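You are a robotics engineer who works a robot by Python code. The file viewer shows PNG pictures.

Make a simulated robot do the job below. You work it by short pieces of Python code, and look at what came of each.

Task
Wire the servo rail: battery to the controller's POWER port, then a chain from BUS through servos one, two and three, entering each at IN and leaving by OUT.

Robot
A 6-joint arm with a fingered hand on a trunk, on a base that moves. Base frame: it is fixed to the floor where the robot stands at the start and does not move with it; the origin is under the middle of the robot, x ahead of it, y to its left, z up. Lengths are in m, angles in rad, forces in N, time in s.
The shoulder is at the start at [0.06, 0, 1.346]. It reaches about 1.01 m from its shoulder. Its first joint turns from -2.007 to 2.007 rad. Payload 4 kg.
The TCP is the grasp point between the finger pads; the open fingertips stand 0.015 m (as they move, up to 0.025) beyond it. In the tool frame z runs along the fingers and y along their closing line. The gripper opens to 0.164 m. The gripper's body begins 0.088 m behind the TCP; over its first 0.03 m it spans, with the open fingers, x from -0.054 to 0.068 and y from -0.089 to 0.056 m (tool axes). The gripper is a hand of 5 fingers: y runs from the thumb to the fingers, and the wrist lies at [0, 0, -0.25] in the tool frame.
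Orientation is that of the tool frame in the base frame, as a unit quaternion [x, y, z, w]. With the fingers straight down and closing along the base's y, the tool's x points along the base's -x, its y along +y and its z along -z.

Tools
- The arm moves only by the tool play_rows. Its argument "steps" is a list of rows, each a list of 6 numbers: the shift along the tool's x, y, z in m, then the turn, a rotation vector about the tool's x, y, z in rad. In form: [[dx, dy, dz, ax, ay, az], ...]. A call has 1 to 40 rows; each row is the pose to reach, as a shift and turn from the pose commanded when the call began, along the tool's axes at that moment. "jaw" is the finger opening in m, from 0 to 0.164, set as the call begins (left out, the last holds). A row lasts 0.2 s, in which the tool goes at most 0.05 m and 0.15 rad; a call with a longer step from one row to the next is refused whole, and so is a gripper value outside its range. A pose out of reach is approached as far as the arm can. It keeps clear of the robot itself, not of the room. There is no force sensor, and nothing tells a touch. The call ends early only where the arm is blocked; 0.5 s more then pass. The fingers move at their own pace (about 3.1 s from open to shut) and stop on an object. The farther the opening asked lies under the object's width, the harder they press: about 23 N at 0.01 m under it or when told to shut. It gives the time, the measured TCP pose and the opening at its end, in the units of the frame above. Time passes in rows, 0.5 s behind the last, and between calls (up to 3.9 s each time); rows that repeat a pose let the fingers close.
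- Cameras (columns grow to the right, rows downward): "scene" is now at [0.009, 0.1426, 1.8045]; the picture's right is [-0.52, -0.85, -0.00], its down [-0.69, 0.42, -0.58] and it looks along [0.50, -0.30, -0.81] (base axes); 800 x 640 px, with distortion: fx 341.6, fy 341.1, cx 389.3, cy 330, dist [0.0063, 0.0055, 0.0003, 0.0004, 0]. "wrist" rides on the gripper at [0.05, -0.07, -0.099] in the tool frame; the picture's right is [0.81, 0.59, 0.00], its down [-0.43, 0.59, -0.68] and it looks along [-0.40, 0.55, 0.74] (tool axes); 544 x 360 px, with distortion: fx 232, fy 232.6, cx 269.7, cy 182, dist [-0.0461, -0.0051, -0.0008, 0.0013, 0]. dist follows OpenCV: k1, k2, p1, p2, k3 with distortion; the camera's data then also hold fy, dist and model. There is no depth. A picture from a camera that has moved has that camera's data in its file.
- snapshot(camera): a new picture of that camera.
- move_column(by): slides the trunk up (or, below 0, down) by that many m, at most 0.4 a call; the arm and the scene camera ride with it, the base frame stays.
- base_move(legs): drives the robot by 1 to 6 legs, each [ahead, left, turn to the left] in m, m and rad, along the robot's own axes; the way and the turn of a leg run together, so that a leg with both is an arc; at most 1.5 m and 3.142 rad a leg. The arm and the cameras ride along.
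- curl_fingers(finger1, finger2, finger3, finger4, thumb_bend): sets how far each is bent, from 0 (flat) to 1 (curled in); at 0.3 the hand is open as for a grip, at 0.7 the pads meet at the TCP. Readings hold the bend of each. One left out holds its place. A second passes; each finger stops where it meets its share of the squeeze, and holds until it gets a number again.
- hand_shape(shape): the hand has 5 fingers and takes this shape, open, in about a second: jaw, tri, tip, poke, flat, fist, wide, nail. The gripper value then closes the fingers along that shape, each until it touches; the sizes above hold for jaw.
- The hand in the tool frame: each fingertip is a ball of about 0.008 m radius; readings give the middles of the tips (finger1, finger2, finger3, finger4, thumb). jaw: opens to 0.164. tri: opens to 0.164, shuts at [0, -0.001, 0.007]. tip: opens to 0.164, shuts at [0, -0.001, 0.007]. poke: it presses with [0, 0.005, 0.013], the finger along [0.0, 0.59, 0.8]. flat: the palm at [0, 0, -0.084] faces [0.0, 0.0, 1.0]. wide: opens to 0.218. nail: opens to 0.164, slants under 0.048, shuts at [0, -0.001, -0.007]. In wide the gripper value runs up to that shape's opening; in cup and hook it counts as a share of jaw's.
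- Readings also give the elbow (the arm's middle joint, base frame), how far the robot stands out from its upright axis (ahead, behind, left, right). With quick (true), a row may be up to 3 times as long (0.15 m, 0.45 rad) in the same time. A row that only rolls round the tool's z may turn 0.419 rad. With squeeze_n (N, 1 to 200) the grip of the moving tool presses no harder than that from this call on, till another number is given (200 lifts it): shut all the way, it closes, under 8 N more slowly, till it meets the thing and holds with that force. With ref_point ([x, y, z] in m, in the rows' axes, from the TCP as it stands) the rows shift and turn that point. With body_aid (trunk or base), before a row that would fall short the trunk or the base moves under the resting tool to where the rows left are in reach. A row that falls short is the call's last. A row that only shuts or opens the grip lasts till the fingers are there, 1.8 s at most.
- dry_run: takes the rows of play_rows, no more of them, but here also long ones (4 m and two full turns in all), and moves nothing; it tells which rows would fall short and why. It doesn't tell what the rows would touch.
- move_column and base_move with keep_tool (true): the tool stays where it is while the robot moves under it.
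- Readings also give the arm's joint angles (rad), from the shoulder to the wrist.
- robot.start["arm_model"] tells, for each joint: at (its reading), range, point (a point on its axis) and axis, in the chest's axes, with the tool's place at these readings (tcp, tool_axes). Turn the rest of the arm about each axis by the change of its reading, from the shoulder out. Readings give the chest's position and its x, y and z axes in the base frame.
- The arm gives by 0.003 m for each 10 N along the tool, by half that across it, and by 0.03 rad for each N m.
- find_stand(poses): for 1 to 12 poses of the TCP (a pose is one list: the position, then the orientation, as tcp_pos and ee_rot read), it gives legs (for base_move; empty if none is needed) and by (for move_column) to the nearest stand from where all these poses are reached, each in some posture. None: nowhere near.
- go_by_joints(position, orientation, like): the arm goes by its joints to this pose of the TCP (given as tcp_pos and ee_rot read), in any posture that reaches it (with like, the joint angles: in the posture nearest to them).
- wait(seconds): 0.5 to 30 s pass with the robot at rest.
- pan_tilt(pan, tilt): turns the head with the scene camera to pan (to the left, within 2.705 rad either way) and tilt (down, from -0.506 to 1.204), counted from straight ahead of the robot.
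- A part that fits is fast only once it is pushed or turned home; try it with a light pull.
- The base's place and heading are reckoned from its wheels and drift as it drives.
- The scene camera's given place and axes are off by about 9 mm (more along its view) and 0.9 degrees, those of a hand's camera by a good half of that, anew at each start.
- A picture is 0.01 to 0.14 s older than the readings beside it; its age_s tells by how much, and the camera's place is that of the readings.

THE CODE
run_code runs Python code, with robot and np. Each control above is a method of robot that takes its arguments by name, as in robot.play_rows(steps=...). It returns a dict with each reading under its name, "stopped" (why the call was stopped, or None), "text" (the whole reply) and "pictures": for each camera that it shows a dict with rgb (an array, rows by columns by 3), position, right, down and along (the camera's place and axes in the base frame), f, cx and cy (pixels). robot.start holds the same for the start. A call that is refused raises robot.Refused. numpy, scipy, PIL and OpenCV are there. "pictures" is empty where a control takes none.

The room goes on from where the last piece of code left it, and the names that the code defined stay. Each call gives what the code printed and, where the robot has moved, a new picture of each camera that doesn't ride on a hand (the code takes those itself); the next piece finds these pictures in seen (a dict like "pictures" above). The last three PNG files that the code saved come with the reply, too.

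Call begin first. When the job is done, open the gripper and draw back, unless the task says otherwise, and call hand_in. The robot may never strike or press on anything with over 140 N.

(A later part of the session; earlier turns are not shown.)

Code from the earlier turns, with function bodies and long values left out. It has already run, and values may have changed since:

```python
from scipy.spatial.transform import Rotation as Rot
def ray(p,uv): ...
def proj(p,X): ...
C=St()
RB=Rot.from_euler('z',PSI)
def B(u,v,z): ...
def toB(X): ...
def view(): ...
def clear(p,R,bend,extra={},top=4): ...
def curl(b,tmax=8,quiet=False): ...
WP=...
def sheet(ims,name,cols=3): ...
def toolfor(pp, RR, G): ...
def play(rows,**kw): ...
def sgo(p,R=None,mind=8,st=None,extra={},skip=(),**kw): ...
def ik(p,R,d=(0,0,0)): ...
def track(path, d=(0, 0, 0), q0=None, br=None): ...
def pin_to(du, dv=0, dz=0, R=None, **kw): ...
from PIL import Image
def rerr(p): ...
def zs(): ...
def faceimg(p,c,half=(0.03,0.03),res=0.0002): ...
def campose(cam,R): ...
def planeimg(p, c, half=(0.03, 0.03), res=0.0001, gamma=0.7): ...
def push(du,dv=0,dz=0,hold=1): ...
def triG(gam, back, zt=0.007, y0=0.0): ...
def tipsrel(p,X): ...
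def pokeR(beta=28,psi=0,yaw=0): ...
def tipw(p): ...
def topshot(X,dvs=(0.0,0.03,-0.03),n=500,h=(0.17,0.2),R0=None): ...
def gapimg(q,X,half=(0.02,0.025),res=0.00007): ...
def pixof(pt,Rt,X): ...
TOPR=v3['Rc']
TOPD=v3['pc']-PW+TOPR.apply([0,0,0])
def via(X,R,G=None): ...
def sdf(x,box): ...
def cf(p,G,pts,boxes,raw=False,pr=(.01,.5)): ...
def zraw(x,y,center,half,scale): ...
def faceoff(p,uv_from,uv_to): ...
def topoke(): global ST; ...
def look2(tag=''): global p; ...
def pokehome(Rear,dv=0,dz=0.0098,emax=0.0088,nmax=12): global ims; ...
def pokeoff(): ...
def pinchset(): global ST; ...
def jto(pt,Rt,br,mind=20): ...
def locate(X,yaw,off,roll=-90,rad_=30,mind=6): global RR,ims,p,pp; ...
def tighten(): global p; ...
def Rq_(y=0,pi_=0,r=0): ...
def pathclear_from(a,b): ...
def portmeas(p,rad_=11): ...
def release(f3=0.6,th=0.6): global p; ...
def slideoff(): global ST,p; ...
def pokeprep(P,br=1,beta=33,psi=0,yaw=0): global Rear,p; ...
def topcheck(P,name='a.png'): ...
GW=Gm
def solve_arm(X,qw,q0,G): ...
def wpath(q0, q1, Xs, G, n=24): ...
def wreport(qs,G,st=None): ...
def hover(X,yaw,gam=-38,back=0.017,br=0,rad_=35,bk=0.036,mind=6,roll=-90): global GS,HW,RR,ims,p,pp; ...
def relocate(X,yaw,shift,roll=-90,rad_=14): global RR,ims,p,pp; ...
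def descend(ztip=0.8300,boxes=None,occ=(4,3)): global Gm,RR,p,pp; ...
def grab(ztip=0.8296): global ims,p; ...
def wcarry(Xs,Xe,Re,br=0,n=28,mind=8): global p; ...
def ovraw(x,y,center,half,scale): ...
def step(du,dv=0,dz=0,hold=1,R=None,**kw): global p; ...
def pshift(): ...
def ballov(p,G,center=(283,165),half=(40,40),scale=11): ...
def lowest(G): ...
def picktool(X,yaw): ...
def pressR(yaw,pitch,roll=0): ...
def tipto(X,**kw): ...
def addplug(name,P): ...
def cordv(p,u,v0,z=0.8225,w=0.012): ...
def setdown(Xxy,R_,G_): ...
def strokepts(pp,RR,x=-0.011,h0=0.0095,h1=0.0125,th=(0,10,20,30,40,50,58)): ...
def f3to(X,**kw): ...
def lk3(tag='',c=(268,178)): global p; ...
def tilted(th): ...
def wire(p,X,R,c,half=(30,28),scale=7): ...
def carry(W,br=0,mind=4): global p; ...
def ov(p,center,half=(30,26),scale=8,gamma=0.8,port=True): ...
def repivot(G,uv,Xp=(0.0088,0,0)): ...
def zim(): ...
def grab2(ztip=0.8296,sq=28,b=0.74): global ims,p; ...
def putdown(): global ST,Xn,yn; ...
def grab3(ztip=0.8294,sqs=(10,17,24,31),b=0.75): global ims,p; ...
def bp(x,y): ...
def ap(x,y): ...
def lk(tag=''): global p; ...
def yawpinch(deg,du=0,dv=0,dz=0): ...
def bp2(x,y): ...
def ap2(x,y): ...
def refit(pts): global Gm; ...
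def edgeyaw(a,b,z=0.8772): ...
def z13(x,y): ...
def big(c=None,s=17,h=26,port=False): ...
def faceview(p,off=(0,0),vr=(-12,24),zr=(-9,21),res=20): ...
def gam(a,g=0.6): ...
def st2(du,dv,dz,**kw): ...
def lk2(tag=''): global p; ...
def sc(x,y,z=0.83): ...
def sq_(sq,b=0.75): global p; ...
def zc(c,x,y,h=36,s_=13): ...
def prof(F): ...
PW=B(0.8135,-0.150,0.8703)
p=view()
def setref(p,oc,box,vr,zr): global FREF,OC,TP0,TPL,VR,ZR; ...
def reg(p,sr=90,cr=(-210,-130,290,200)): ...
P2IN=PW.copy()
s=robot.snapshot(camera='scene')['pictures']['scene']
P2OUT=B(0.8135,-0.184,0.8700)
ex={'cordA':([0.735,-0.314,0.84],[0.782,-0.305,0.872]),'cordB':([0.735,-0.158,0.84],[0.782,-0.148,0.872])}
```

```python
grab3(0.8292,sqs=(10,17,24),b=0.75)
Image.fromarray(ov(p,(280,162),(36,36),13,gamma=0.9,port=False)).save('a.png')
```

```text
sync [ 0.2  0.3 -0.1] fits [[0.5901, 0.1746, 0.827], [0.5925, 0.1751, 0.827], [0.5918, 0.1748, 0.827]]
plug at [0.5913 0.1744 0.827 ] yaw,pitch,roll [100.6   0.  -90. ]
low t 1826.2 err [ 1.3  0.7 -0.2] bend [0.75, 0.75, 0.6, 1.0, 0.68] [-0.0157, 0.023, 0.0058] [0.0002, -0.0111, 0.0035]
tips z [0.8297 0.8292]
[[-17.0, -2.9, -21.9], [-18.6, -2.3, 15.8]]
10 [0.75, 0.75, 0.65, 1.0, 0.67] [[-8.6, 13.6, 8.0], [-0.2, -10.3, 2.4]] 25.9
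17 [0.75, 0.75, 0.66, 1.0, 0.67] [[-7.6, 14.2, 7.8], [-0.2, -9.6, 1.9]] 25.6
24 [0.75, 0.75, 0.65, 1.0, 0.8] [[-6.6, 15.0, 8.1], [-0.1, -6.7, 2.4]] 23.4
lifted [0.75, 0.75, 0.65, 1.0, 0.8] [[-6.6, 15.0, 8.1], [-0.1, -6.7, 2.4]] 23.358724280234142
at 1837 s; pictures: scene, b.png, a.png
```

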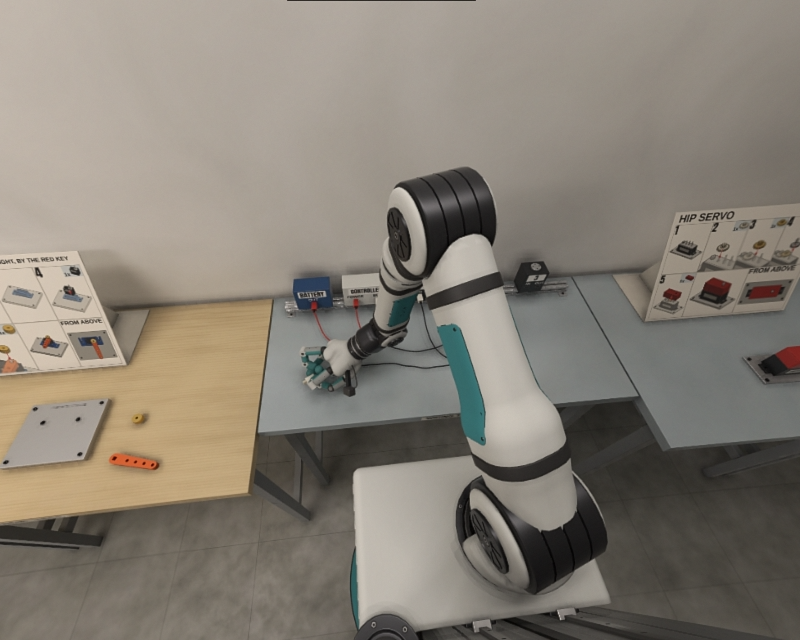

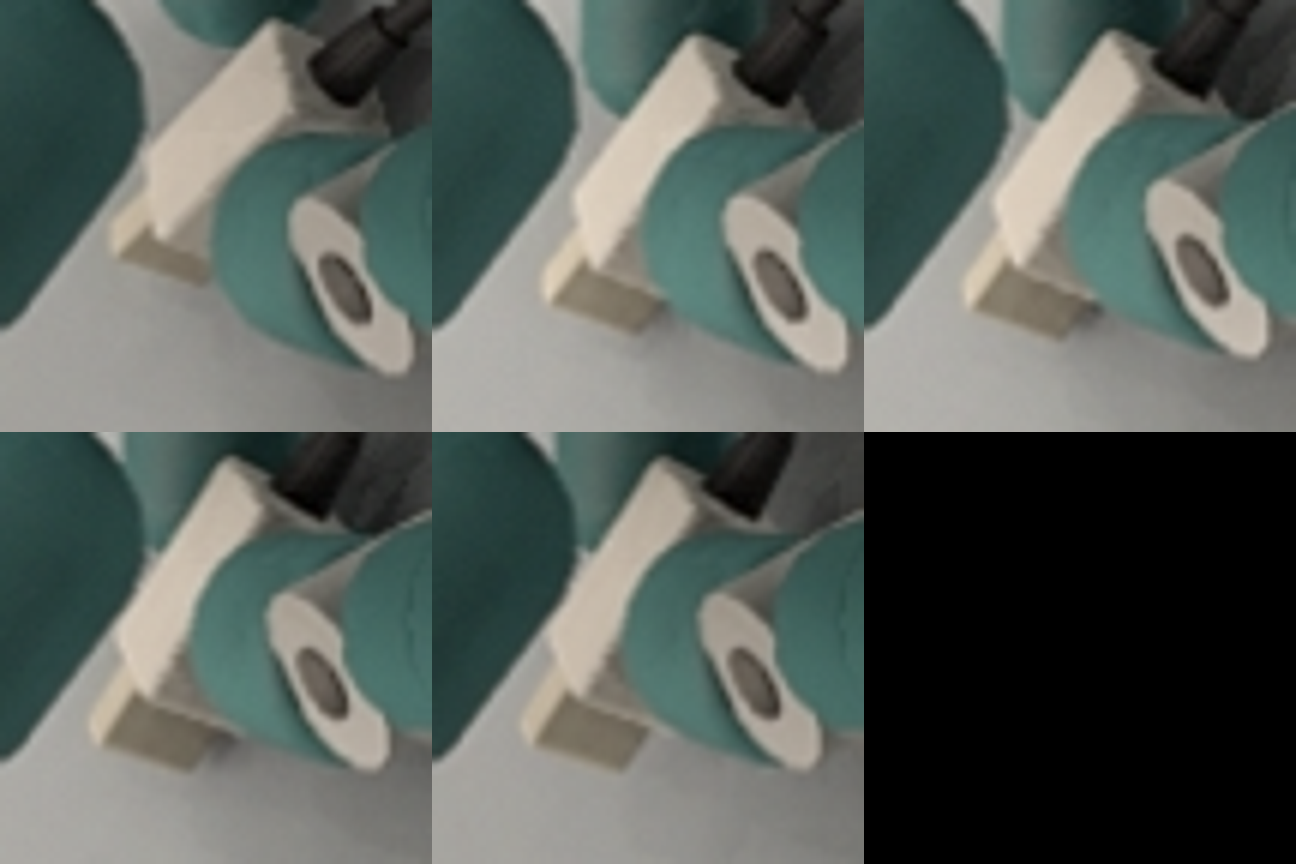

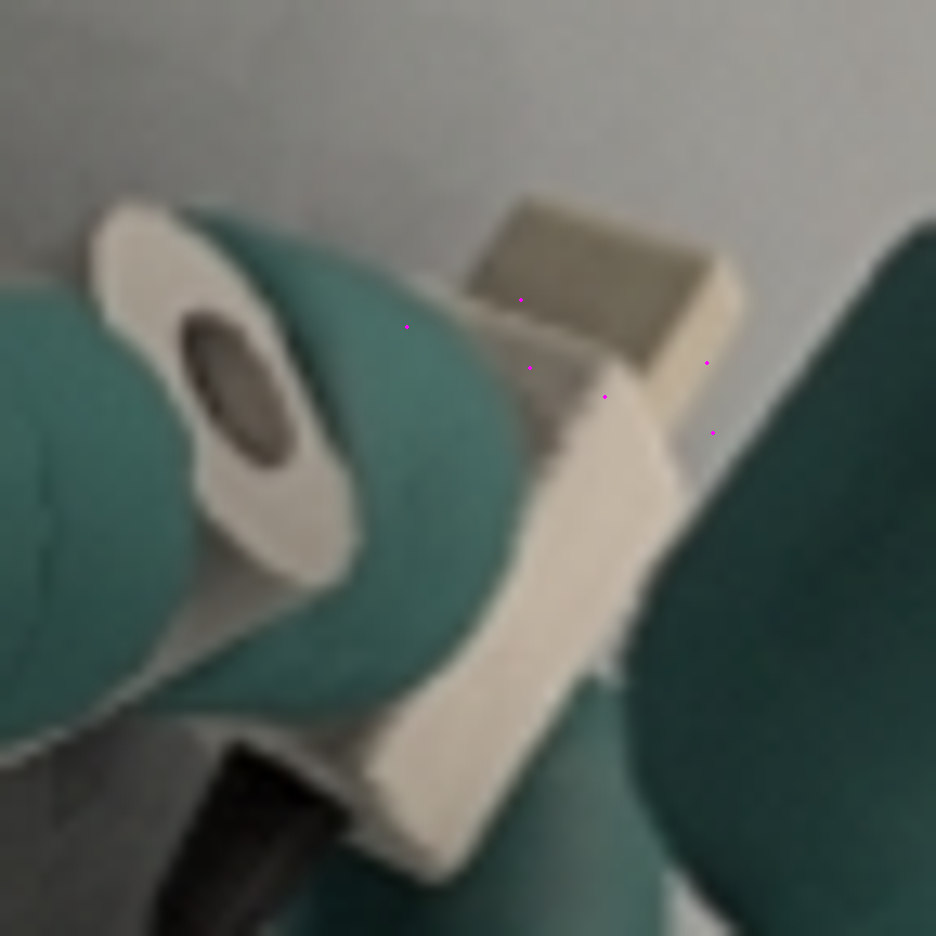

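```python
WP2=[(np.array([-0.0236,-0.0067,-0.0060]),np.array([0,0.0067,0.0060])),WP[1]]
hy,hz=0.0066,0.0059
pts=[((0,-hy,-hz),(690,505)),((0,-hy,hz),(612,352)),((0,hy,hz),(412,263)),((0.0088,-0.0059,-0.0023),(750,305)),((0.0088,-0.0059,0.0023),(718,250)),((0.0088,0.0059,0.0023),(522,192)),((-0.0236,-hy,-hz),(445,888)),((-0.0236,-hy,hz),(365,772))]
Gm=cf(p,GW,[(X,z13(*c)) for X,c in pts],WP2,raw=True); ST=['H','H',0.65,1.0,0.69]; OVP=[x for x,_ in pts[:6]]
ballov(p,Gm).save('a.png')
for yp in ((0,0,0),(0,2,-1),(0,3,-2)):
    pt,Rt=toolfor(P2OUT+B(-0.001,0,0),Rq_(*yp),Gm); print(yp,clear(pt,Rt,ST,extra=ex,top=7),np.round(ik(pt,Rt)[0],2), toB(Rt.apply([0,0,1])).round(2))
```

```text
res [-0.1 -1.2  0.9  0.2 -0.9  1.5 -0.4  0.   0.3  0.   0.2  0.   0.2 -0.3 -0.3 -0. ] sdf [np.float64(5.7), np.float64(5.6)] sd [0.2 0.3 0.4] [1.  0.8 1.2]
  tip [12.4  2.1 24.7] ypr [119.2   1.  -90.5] [[-16.8, -1.7, -11.7], [-15.4, -1.9, 11.6]]
(0, 0, 0) [(7.3, 'thumb_bend.2', 's2'), (8.7, 'palm', 'cordA'), (12.2, 'finger3.0', 'bench'), (14.1, 'finger2.0', 'bench'), (15.7, 'finger2.0', 'cordA'), (15.9, 'finger3.2', 's2'), (18.4, 'thumb_bend.2', 'p_2in')] [ 0.42  0.97  0.    1.94  1.95  1.19 -0.02] [ 0.73  0.62 -0.28]
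(0, 2, -1) [(6.8, 'thumb_bend.2', 's2'), (12.5, 'palm', 'cordA'), (15.0, 'finger3.0', 'bench'), (15.7, 'finger2.0', 'cordA'), (16.3, 'finger3.2', 's2'), (16.5, 'finger2.0', 'bench'), (18.2, 'thumb_bend.2', 'p_2in')] [0.42 0.95 0.   1.95 1.93 1.15 0.01] [ 0.72  0.61 -0.32]
(0, 3, -2) [(6.6, 'thumb_bend.2', 's2'), (15.4, 'palm', 'cordA'), (16.0, 'finger2.0', 'cordA'), (16.5, 'finger3.2', 's2'), (16.6, 'finger3.0', 'bench'), (17.8, 'finger1.1', 's2'), (18.0, 'thumb_bend.2', 'p_2in')] [0.41 0.93 0.   1.95 1.93 1.12 0.02] [ 0.72  0.61 -0.34]
at 1837 s; pictures: a.png
```

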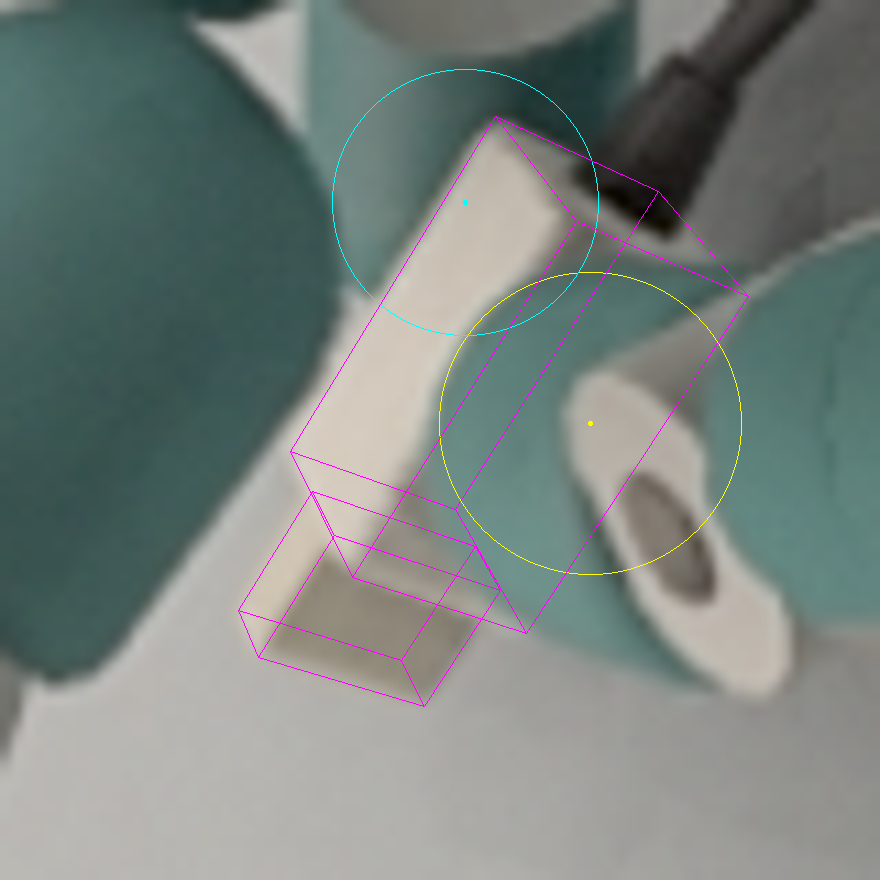

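```python
PW=P2OUT.copy(); RI=Rq_(0,1,-0.5)
W=[(B(0.60,0.17,0.88),Rq_(112,0,-90)),(B(0.66,0.08,0.92),Rq_(80,0,-80)),(B(0.71,-0.03,0.94),Rq_(45,0,-60)),(B(0.745,-0.12,0.945),Rq_(15,0,-30)),(B(0.76,-0.184,0.93),Rq_(0,3,-5)),(PW+B(-0.035,0,0.02),RI),(PW+B(-0.02,0,0),RI)]
path=[(C.p,C.R)]+[toolfor(X,R,Gm) for X,R in W]; print(track(path,br=0)); print([pathclear_from(a,b) for a,b in zip(path[:-1],path[1:])])
for a in path: print(np.round(ik(*a)[0],2))
```

```text
start [-0.29  0.82  0.    2.06  1.51  0.89 -1.73] end [ 0.44  0.95  0.    1.99  1.94  1.19 -0.05] margins [1.5  0.72 0.23 0.93 0.22 1.27] min|q6| 0.65
[(6.9, 'thumb_bend.2', 'bench'), (49.4, 'thumb_bend.2', 'bench'), (88.8, 'finger3.2', 'bench'), (74.7, 'finger2.1', 's2'), (60.6, 'finger3.2', 'b_2in'), (30.3, 'finger3.2', 'b_2in'), (13.6, 'finger3.0', 'bench')]
[-0.29  0.82  0.    2.06  1.51  0.89 -1.73]
[-0.29  0.69  0.    2.14  1.59  0.86 -1.66]
[-0.14  0.49  0.    2.3   1.8   0.72 -1.38]
[ 0.05  0.41  0.    2.33  1.81  0.65 -0.82]
[ 0.28  0.5   0.    2.27  1.84  0.84 -0.3 ]
[ 0.46  0.7   0.    2.19  1.89  1.09 -0.01]
[ 0.45  0.88  0.    2.06  1.92  1.19 -0.05]
[ 0.44  0.95  0.    1.99  1.94  1.19 -0.05]
at 1837 s; pictures: none, as the robot has not moved
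```

```python
ims=[]; carry(W[:-1],br=0)
sheet(ims,'a.png',6)
Image.fromarray(p['rgb']).resize((1088,720),Image.LANCZOS).save('w.png')
s=robot.snapshot(camera='scene')['pictures']['scene']
Image.fromarray(s['rgb'][270:410,280:560]).resize((1400,700),Image.LANCZOS).save('b.png')
```

```text
start [-0.29  0.82  0.    2.06  1.51  0.89 -1.73] end [ 0.45  0.88  0.    2.06  1.92  1.19 -0.05] margins [1.5  0.72 0.23 0.94 0.22 1.27] min|q6| 0.65
[(6.9, 'thumb_bend.2', 'bench'), (49.4, 'thumb_bend.2', 'bench'), (88.8, 'finger3.2', 'bench'), (74.7, 'finger2.1', 's2'), (60.6, 'finger3.2', 'b_2in'), (30.3, 'finger3.2', 'b_2in')]
carry [[-0.0066, 0.015, 0.0081], [-0.0001, -0.0067, 0.0024]]
carry [[-0.0062, 0.0152, 0.0082], [-0.0001, -0.0067, 0.0024]]
carry [[-0.0062, 0.0152, 0.0082], [-0.0001, -0.0067, 0.0024]]
carry [[-0.0062, 0.0152, 0.0082], [-0.0001, -0.0067, 0.0024]]
carry [[-0.0062, 0.0152, 0.0082], [-0.0003, -0.0058, 0.0021]]
carry [[-0.0067, 0.0146, 0.0084], [0.0005, -0.0059, 0.0006]]
at 1851 s; pictures: scene, a.png, w.png, b.png
```

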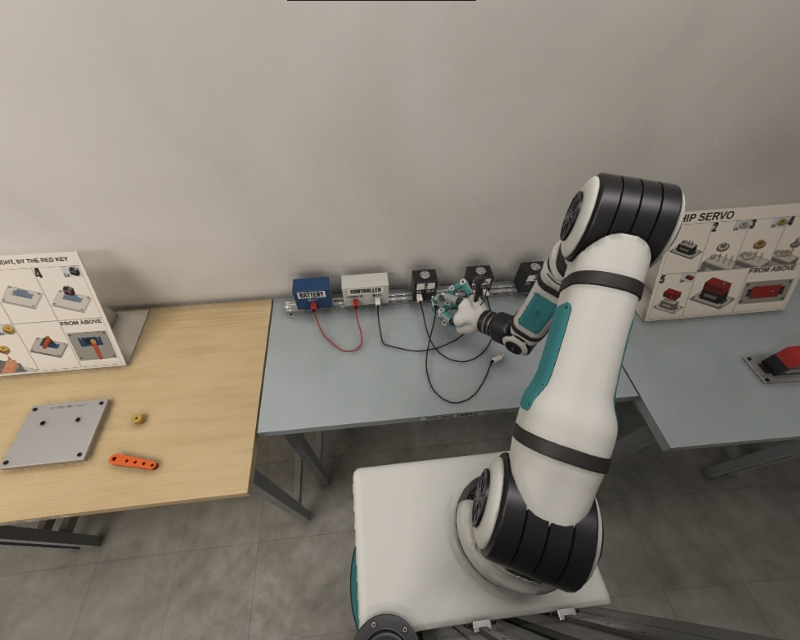

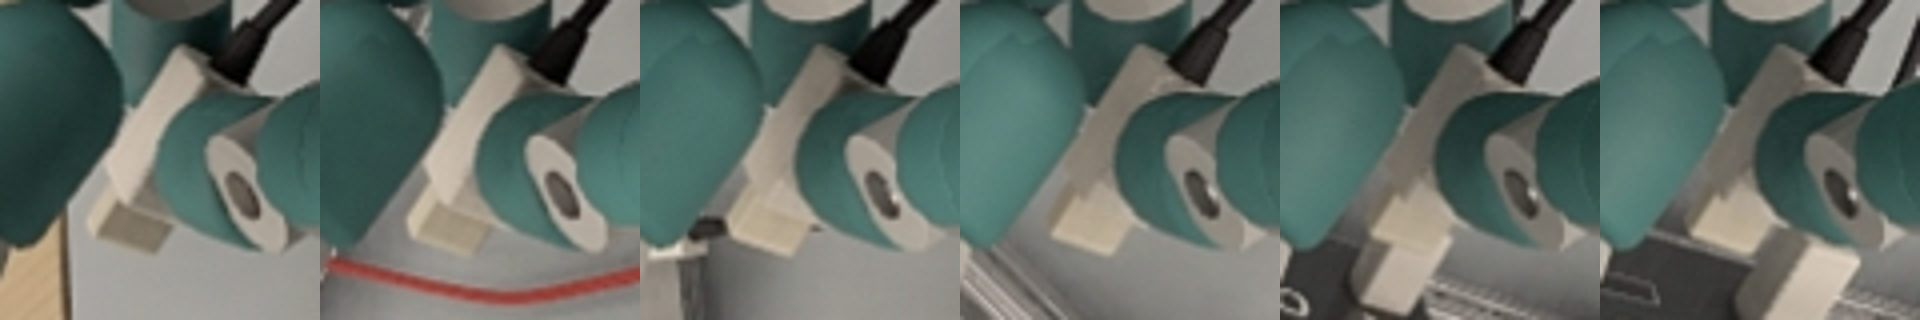

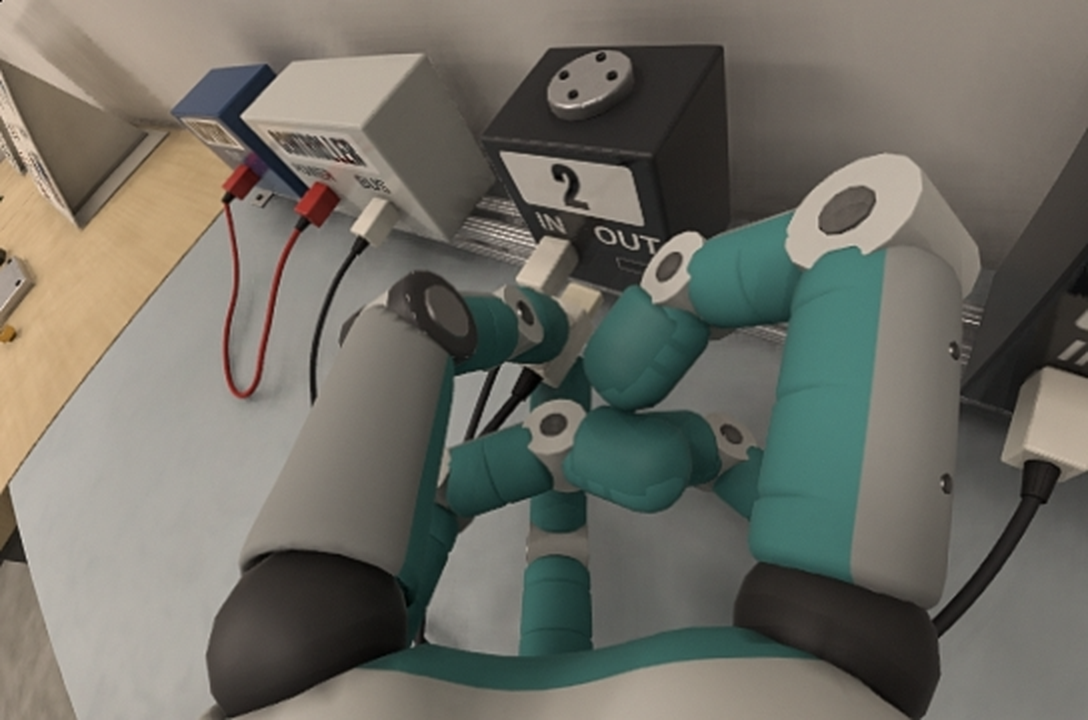

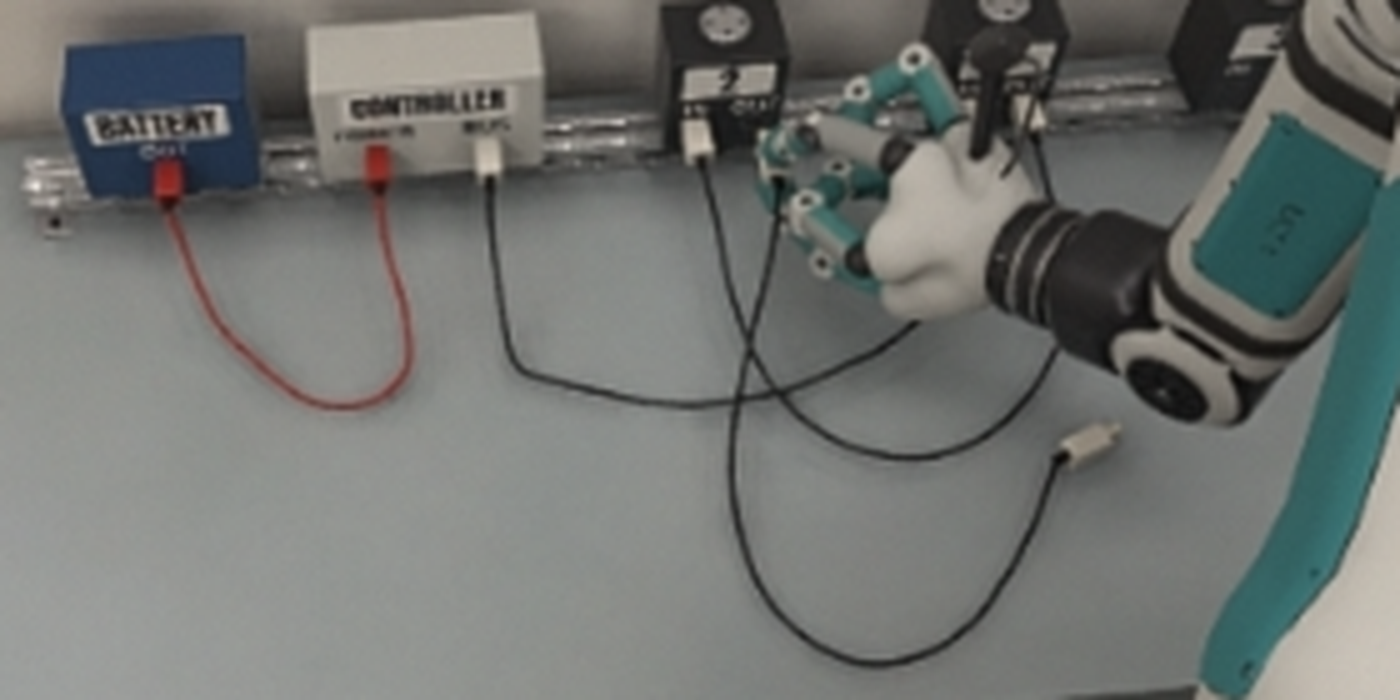

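```python
ims=[]; carry([(PW+B(-0.021,0,0.002),RI)],br=0)
pin_to(-0.019,0,0,step=0.004,hold=2); p=view(); pA=p
Image.fromarray(ov(p,(280,162),(36,36),13,gamma=0.8,port=True)).save('a.png')
Image.fromarray(gam(faceview(pA,vr=(-16,26),zr=(-22,24)))).save('b.png')
print(toB(ray(p,proj(p,PW))[1]).round(2), toB((p['pt']+p['pm'])/2-C.p)*1e3)
```

```text
start [ 0.45  0.88  0.    2.07  1.93  1.19 -0.05] end [ 0.44  0.94  0.    2.    1.94  1.19 -0.05] margins [1.51 1.19 0.5  0.92 0.22 2.95] min|q6| 1.19
[(15.6, 'finger3.0', 'bench')]
carry [[-0.0067, 0.0146, 0.0084], [0.0005, -0.0059, 0.0006]]
[ 0.45  0.47 -0.76] [0.5008 0.1682 2.8004]
at 1853 s; pictures: scene, a.png, b.png
```

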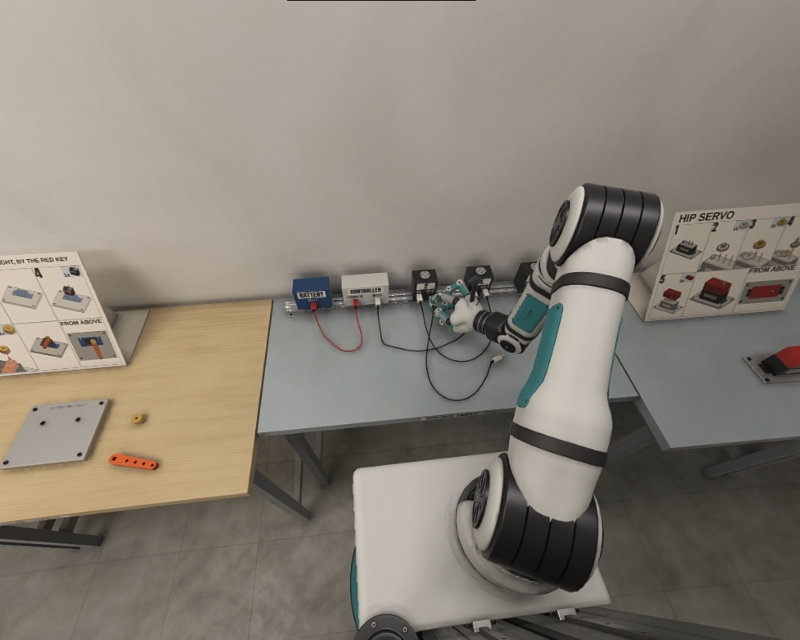

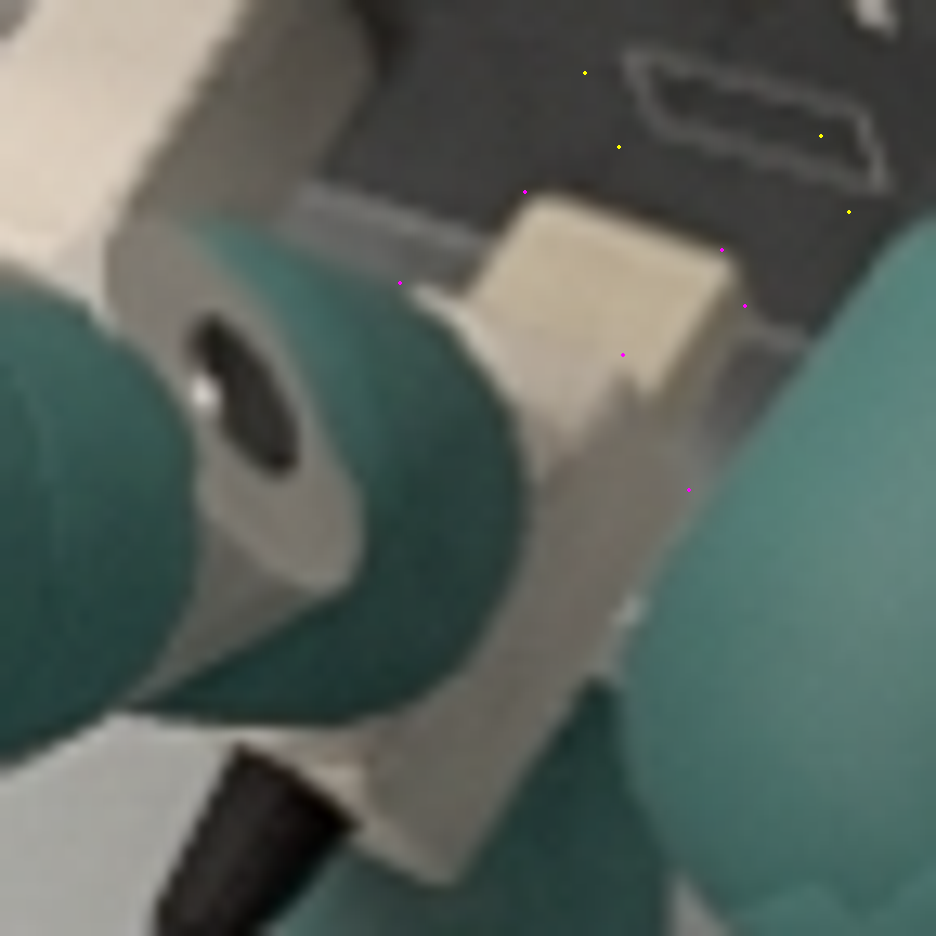

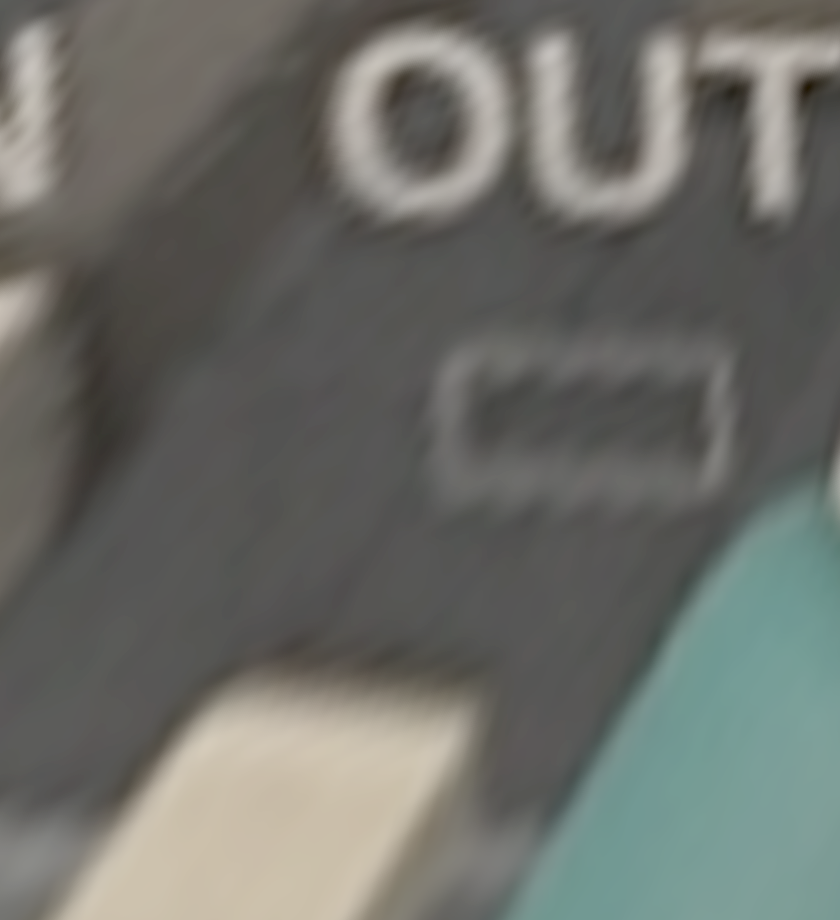

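```python
pts=[((0,-hy,hz),(625,372)),((0,hy,hz),(408,285)),((0.0088,-0.0059,-0.0023),(752,322)),((0.0088,-0.0059,0.0023),(738,264)),((0.0088,0.0059,0.0023),(532,192)),((-0.0236,-hy,-hz),(450,890)),((-0.0236,-hy,hz),(364,768)),((0,-0.0059,0.0023),(650,402))]
Gt=cf(p,Gm,[(X,z13(*c)) for X,c in pts],WP2,raw=True)
ballov(p,Gt).save('a.png'); print((RB.inv()*C.R*Rot.from_matrix(Gt[1])).as_euler('ZYX',degrees=True))
```

```text
res [ 0.7 -0.6  0.2  0.1  0.1 -0.3 -0.4 -0.1  0.2  0.6 -0.4 -0.1  0.1  0.4 -0.7  0.1] sdf [np.float64(5.5), np.float64(5.5)] sd [0.2 0.3 0.4] [1.3 0.9 1.3]
  tip [12.6  2.7 24.5] ypr [-1.   2.2  0.3] [[-16.3, -1.3, -11.5], [-16.5, -3.2, 11.5]]
[-0.4721  2.3471  0.6802]
at 1853 s; pictures: a.png
```

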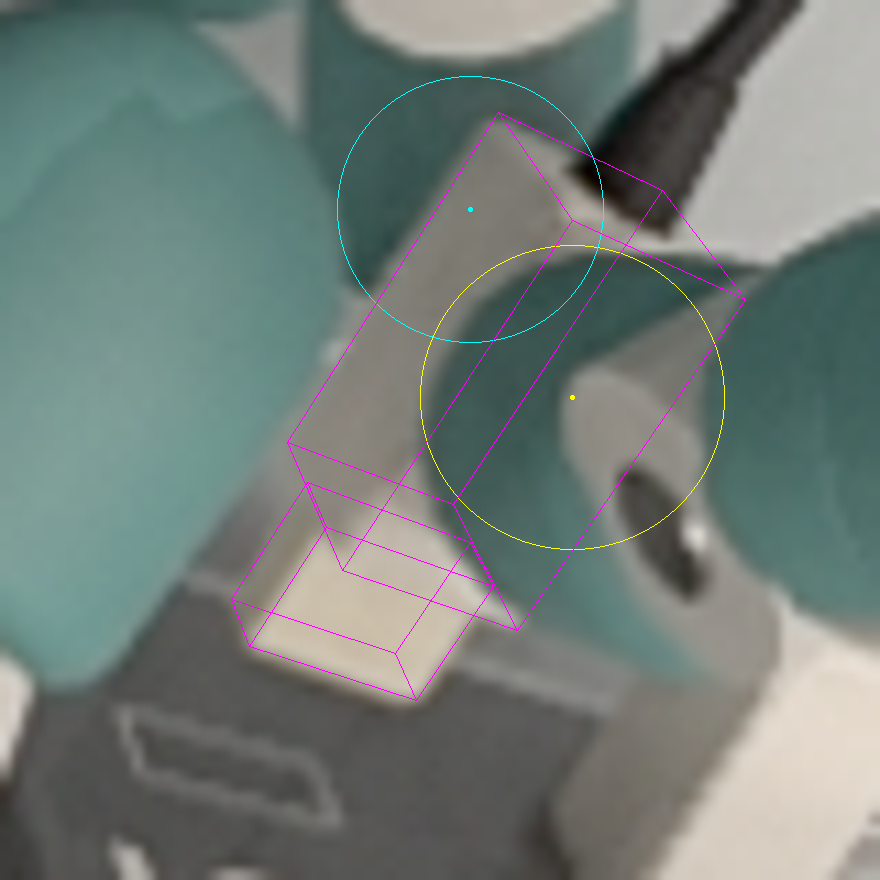

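```python
Gm=Gt; RI=Rq_(1,0.5,-1); setref(pA,(586,420),(330,25,690,228),(-16,26),(-22,24)); pref=p; SHP=np.array([0.006,-0.003,0.0023]); CEN=(293,142)
import functools
reg0=reg
def reg(p): return reg0(p,sr=95,cr=(-290,-130,190,330))
ims=[]
for du in (-14,-12,-10.5,-9.5): st2(du,-0.5,-1.5)
sheet(ims,'a.png',4)
```

```text
(-14, -0.5, -1.5) err [-0.6 -0.1  2.5] tips [[-6.7, 14.6, 8.4], [0.5, -5.9, 0.6]] shift [0. 0.]
   reg -2.05 2.0 0.98
(-12, -0.5, -1.5) err [-0.2 -0.5  2.4] tips [[-6.7, 14.6, 8.4], [0.5, -5.9, 0.6]] shift [0. 0.]
   reg -2.3 2.05 0.98
(-10.5, -0.5, -1.5) err [0.3 0.6 2.7] tips [[-6.7, 14.6, 8.4], [0.5, -5.9, 0.6]] shift [0. 0.]
   reg -2.25 1.45 0.98
(-9.5, -0.5, -1.5) err [-0.4  0.3  3.2] tips [[-6.7, 14.6, 8.4], [0.5, -5.9, 0.6]] shift [0. 0.]
   reg -1.15 1.7 0.97
at 1855 s; pictures: scene, a.png
```

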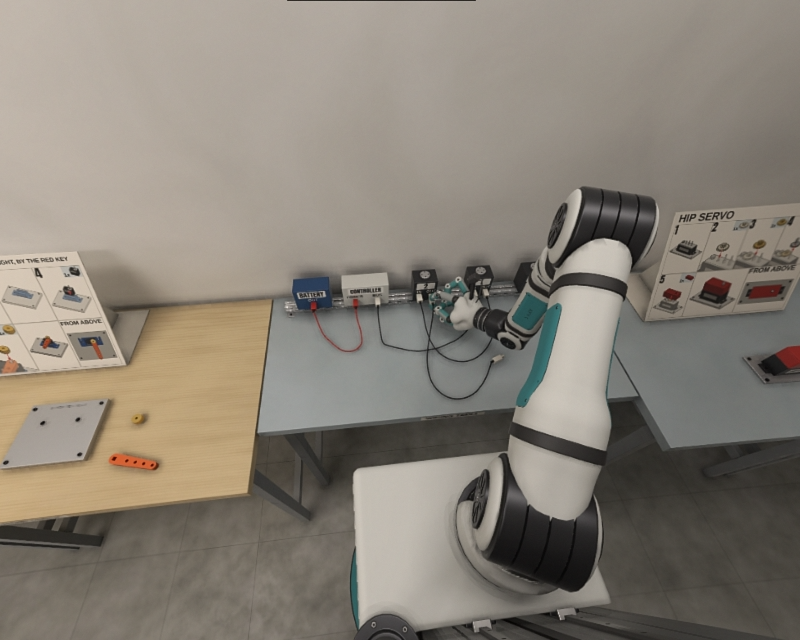

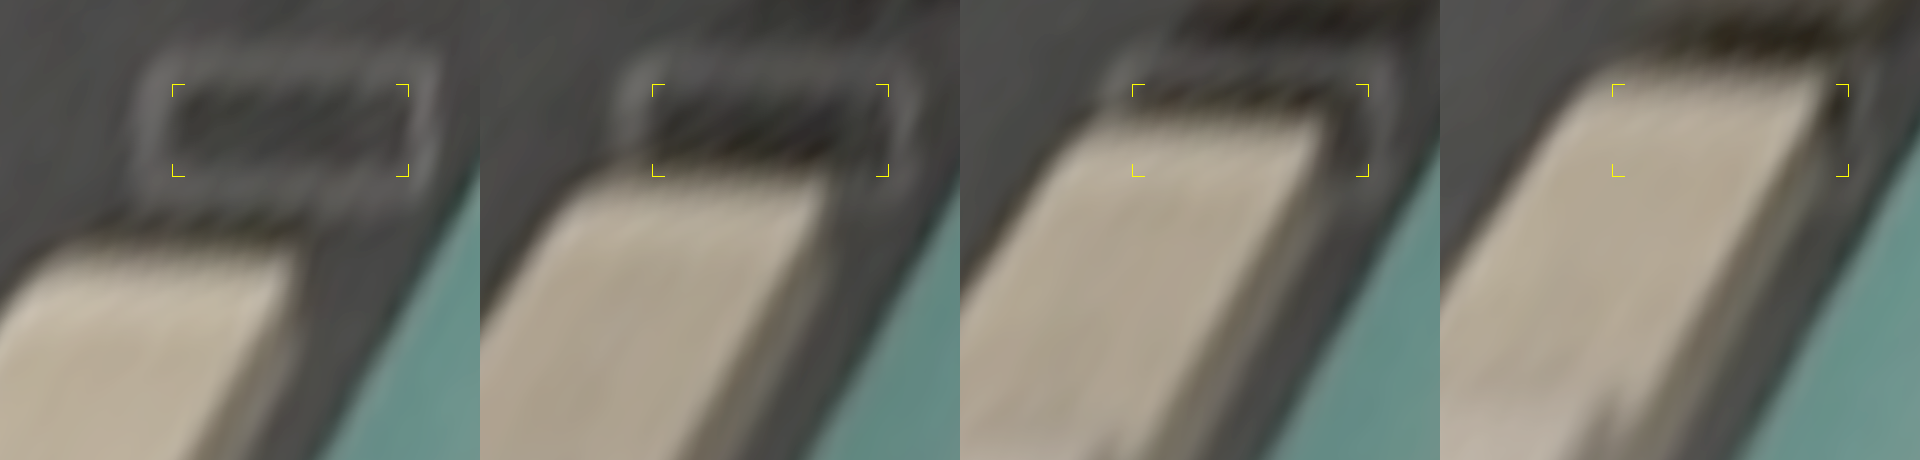

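```python
ims=ims[-1:]
for du in (-8.7,-7.9,-7.1): st2(du,-0.5,-1.5)
sheet(ims,'a.png',4)
```

```text
(-8.7, -0.5, -1.5) err [ 0.7 -0.4  2.6] tips [[-6.7, 14.6, 8.4], [0.5, -5.9, 0.6]] shift [0. 0.]
   reg -0.9 2.25 0.97
(-7.9, -0.5, -1.5) err [0.1 0.  2. ] tips [[-6.7, 14.6, 8.4], [0.5, -5.9, 0.6]] shift [0.2 0.8]
   reg -0.45 0.0 0.98
(-7.1, -0.5, -1.5) err [ 0.1 -1.1  3.1] tips [[-7.6, 15.0, 9.6], [0.5, -5.9, 0.6]] shift [-0.6  2.2]
   reg -1.15 0.85 0.96
at 1857 s; pictures: scene, a.png
```

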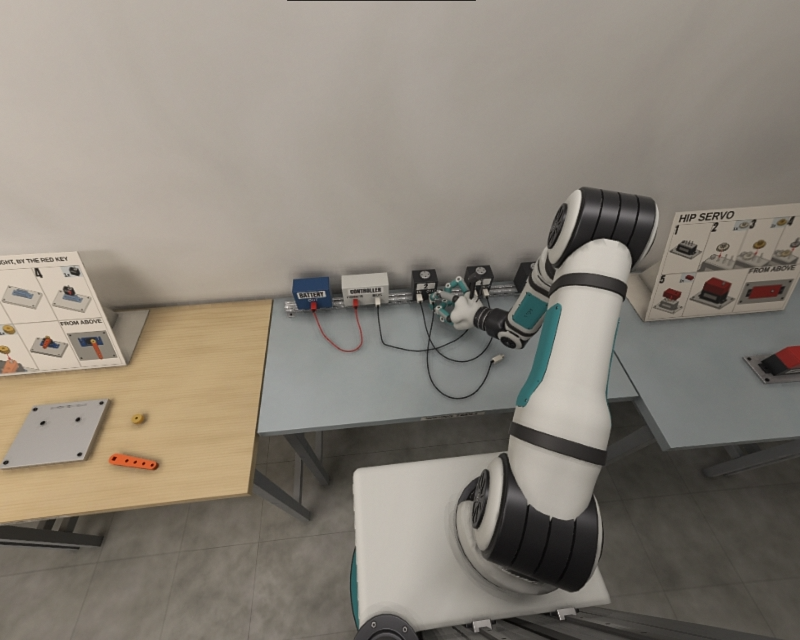

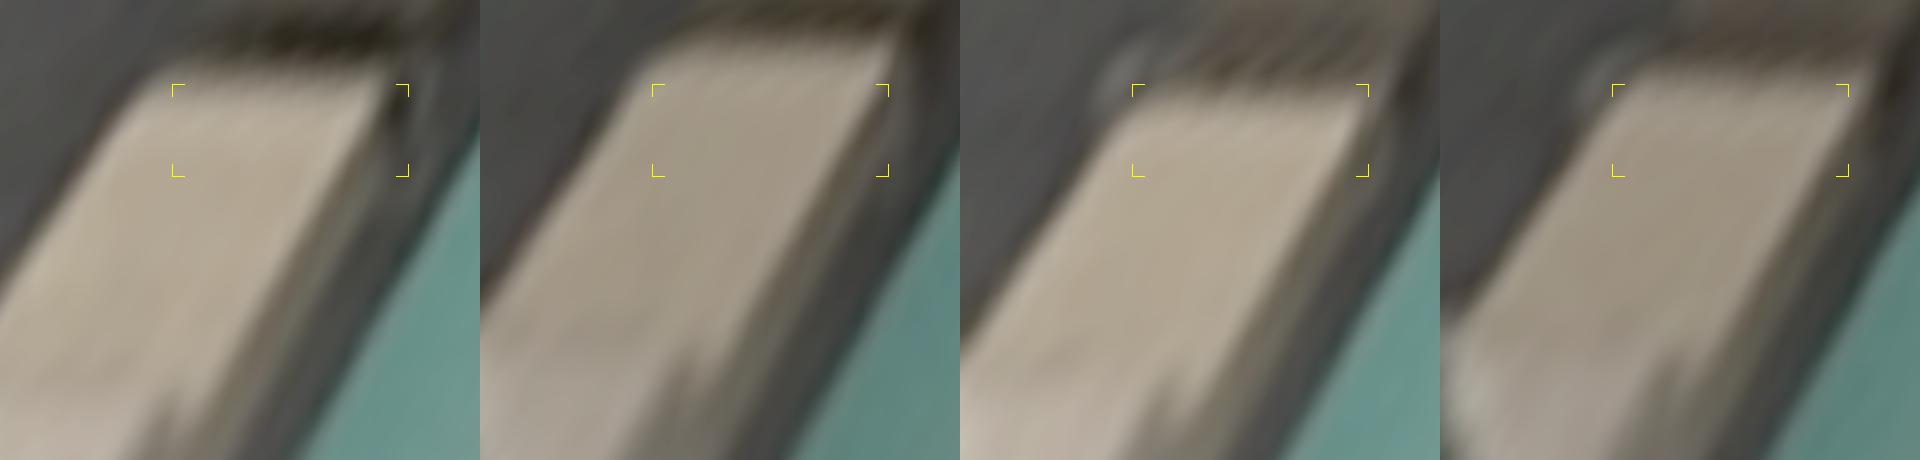

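```python
ims=[]
for du in (-6.3,-5.3,-4.3,-3.3):
    st2(du,-0.3,-2.4)
    if np.abs(pshift()).max()>4.5: break
sheet(ims,'a.png',4)
Image.fromarray(ov(p,(280,155),(44,44),10,gamma=0.7,port=False)).save('b.png')
```

```text
(-6.3, -0.3, -2.4) err [-1.3 -0.9  1.9] tips [[-7.6, 15.0, 9.6], [0.5, -5.9, 0.6]] shift [-1.2  1.6]
   reg -2.45 2.55 0.96
(-5.3, -0.3, -2.4) err [-0.8 -0.7  2.3] tips [[-7.6, 15.0, 9.6], [0.5, -5.9, 0.6]] shift [-2.2  2.4]
   reg -1.35 1.85 0.96
(-4.3, -0.3, -2.4) err [-0.8 -1.8  2.8] tips [[-7.6, 15.0, 9.6], [0.5, -5.9, 0.6]] shift [-3.4  3.4]
   reg -0.35 1.5 0.94
(-3.3, -0.3, -2.4) err [-1.4 -1.4  2.4] tips [[-7.6, 15.0, 9.6], [0.5, -5.9, 0.6]] shift [-3.2  3.6]
   reg -0.05 1.25 0.93
at 1859 s; pictures: scene, a.png, b.png
```

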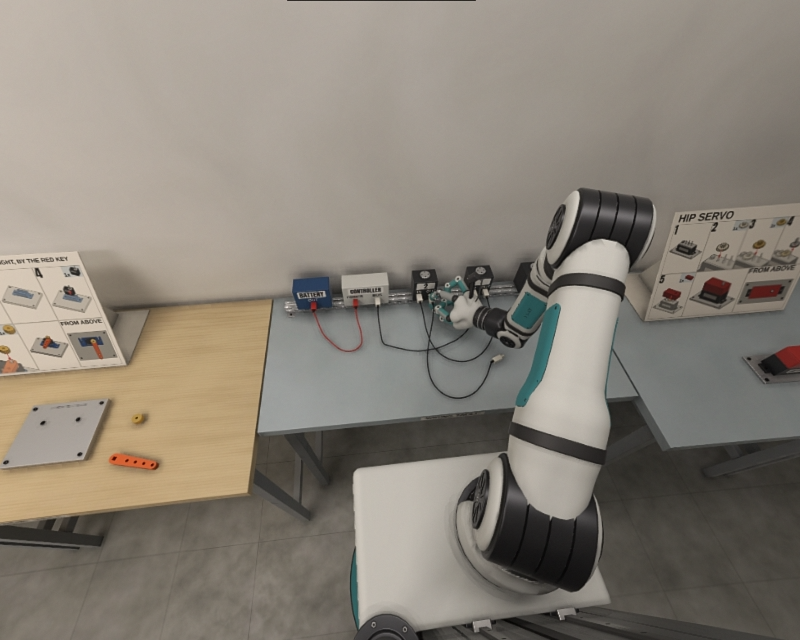

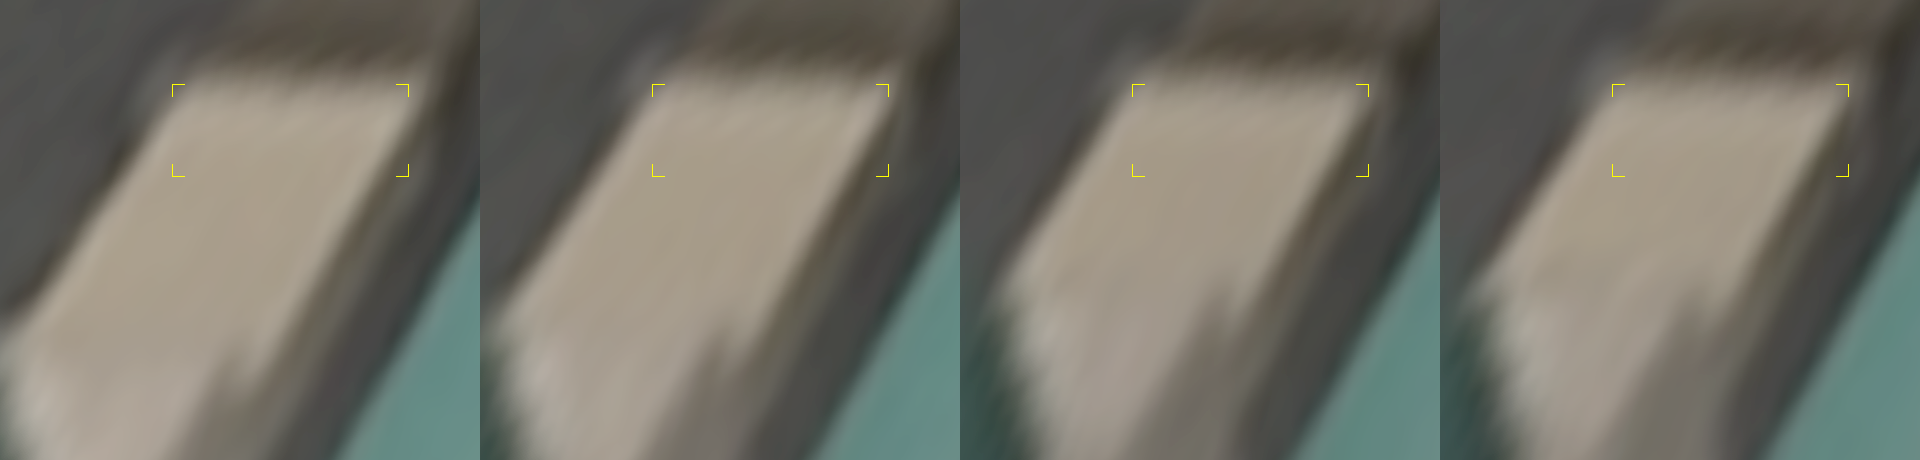

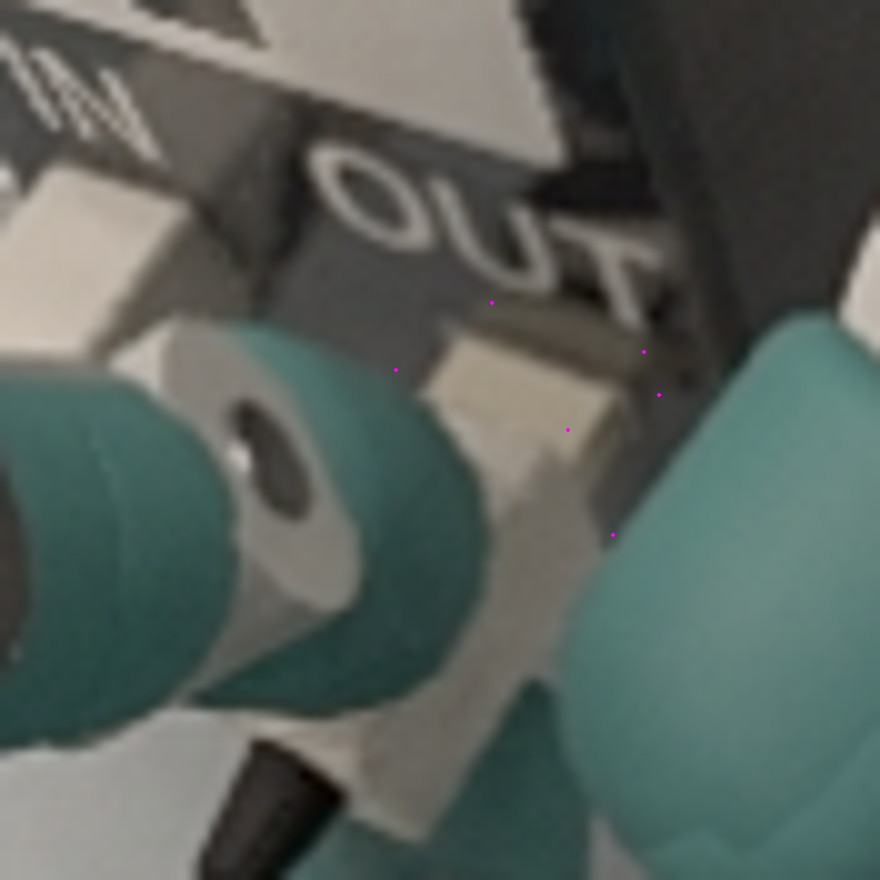

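```python
ims=[]; pref=p; SHP=np.array([-0.0236,-0.004,0.004])
for du in (-2.3,-1.2,-0.1,1.0):
    st2(du,0.9,-2.4)
    if np.abs(pshift()).max()>4.5: break
sheet(ims,'a.png',4)
Image.fromarray(ov(p,(280,155),(44,44),10,gamma=0.7,port=False)).save('b.png'); print(clear((p['pt']+p['pm'])/2,C.R,ST,top=3))
```

```text
(-2.3, 0.9, -2.4) err [-1.  -1.2  3.1] tips [[-7.0, 15.8, 9.2], [0.5, -5.9, 0.6]] shift [-0.4  0.2]
   reg -1.15 -0.95 0.92
(-1.2, 0.9, -2.4) err [-1.  -0.3  2. ] tips [[-7.0, 15.8, 9.2], [0.5, -5.9, 0.6]] shift [-1.   0.4]
   reg 0.6 -1.6 0.89
(-0.1, 0.9, -2.4) err [-2.  -0.5  2. ] tips [[-7.0, 15.8, 9.2], [0.5, -5.9, 0.6]] shift [-0.8  0.6]
   reg 0.5 -1.4 0.89
(1.0, 0.9, -2.4) err [-3.1 -1.5  2.2] tips [[-8.6, 15.5, 8.9], [0.5, -5.9, 0.6]] shift [-1.8  1. ]
   reg 1.7 -1.15 0.89
[(8.6, 'thumb_bend.2', 's2'), (12.3, 'finger3.0', 'bench'), (16.7, 'finger3.2', 's2')]
at 1861 s; pictures: scene, a.png, b.png
```

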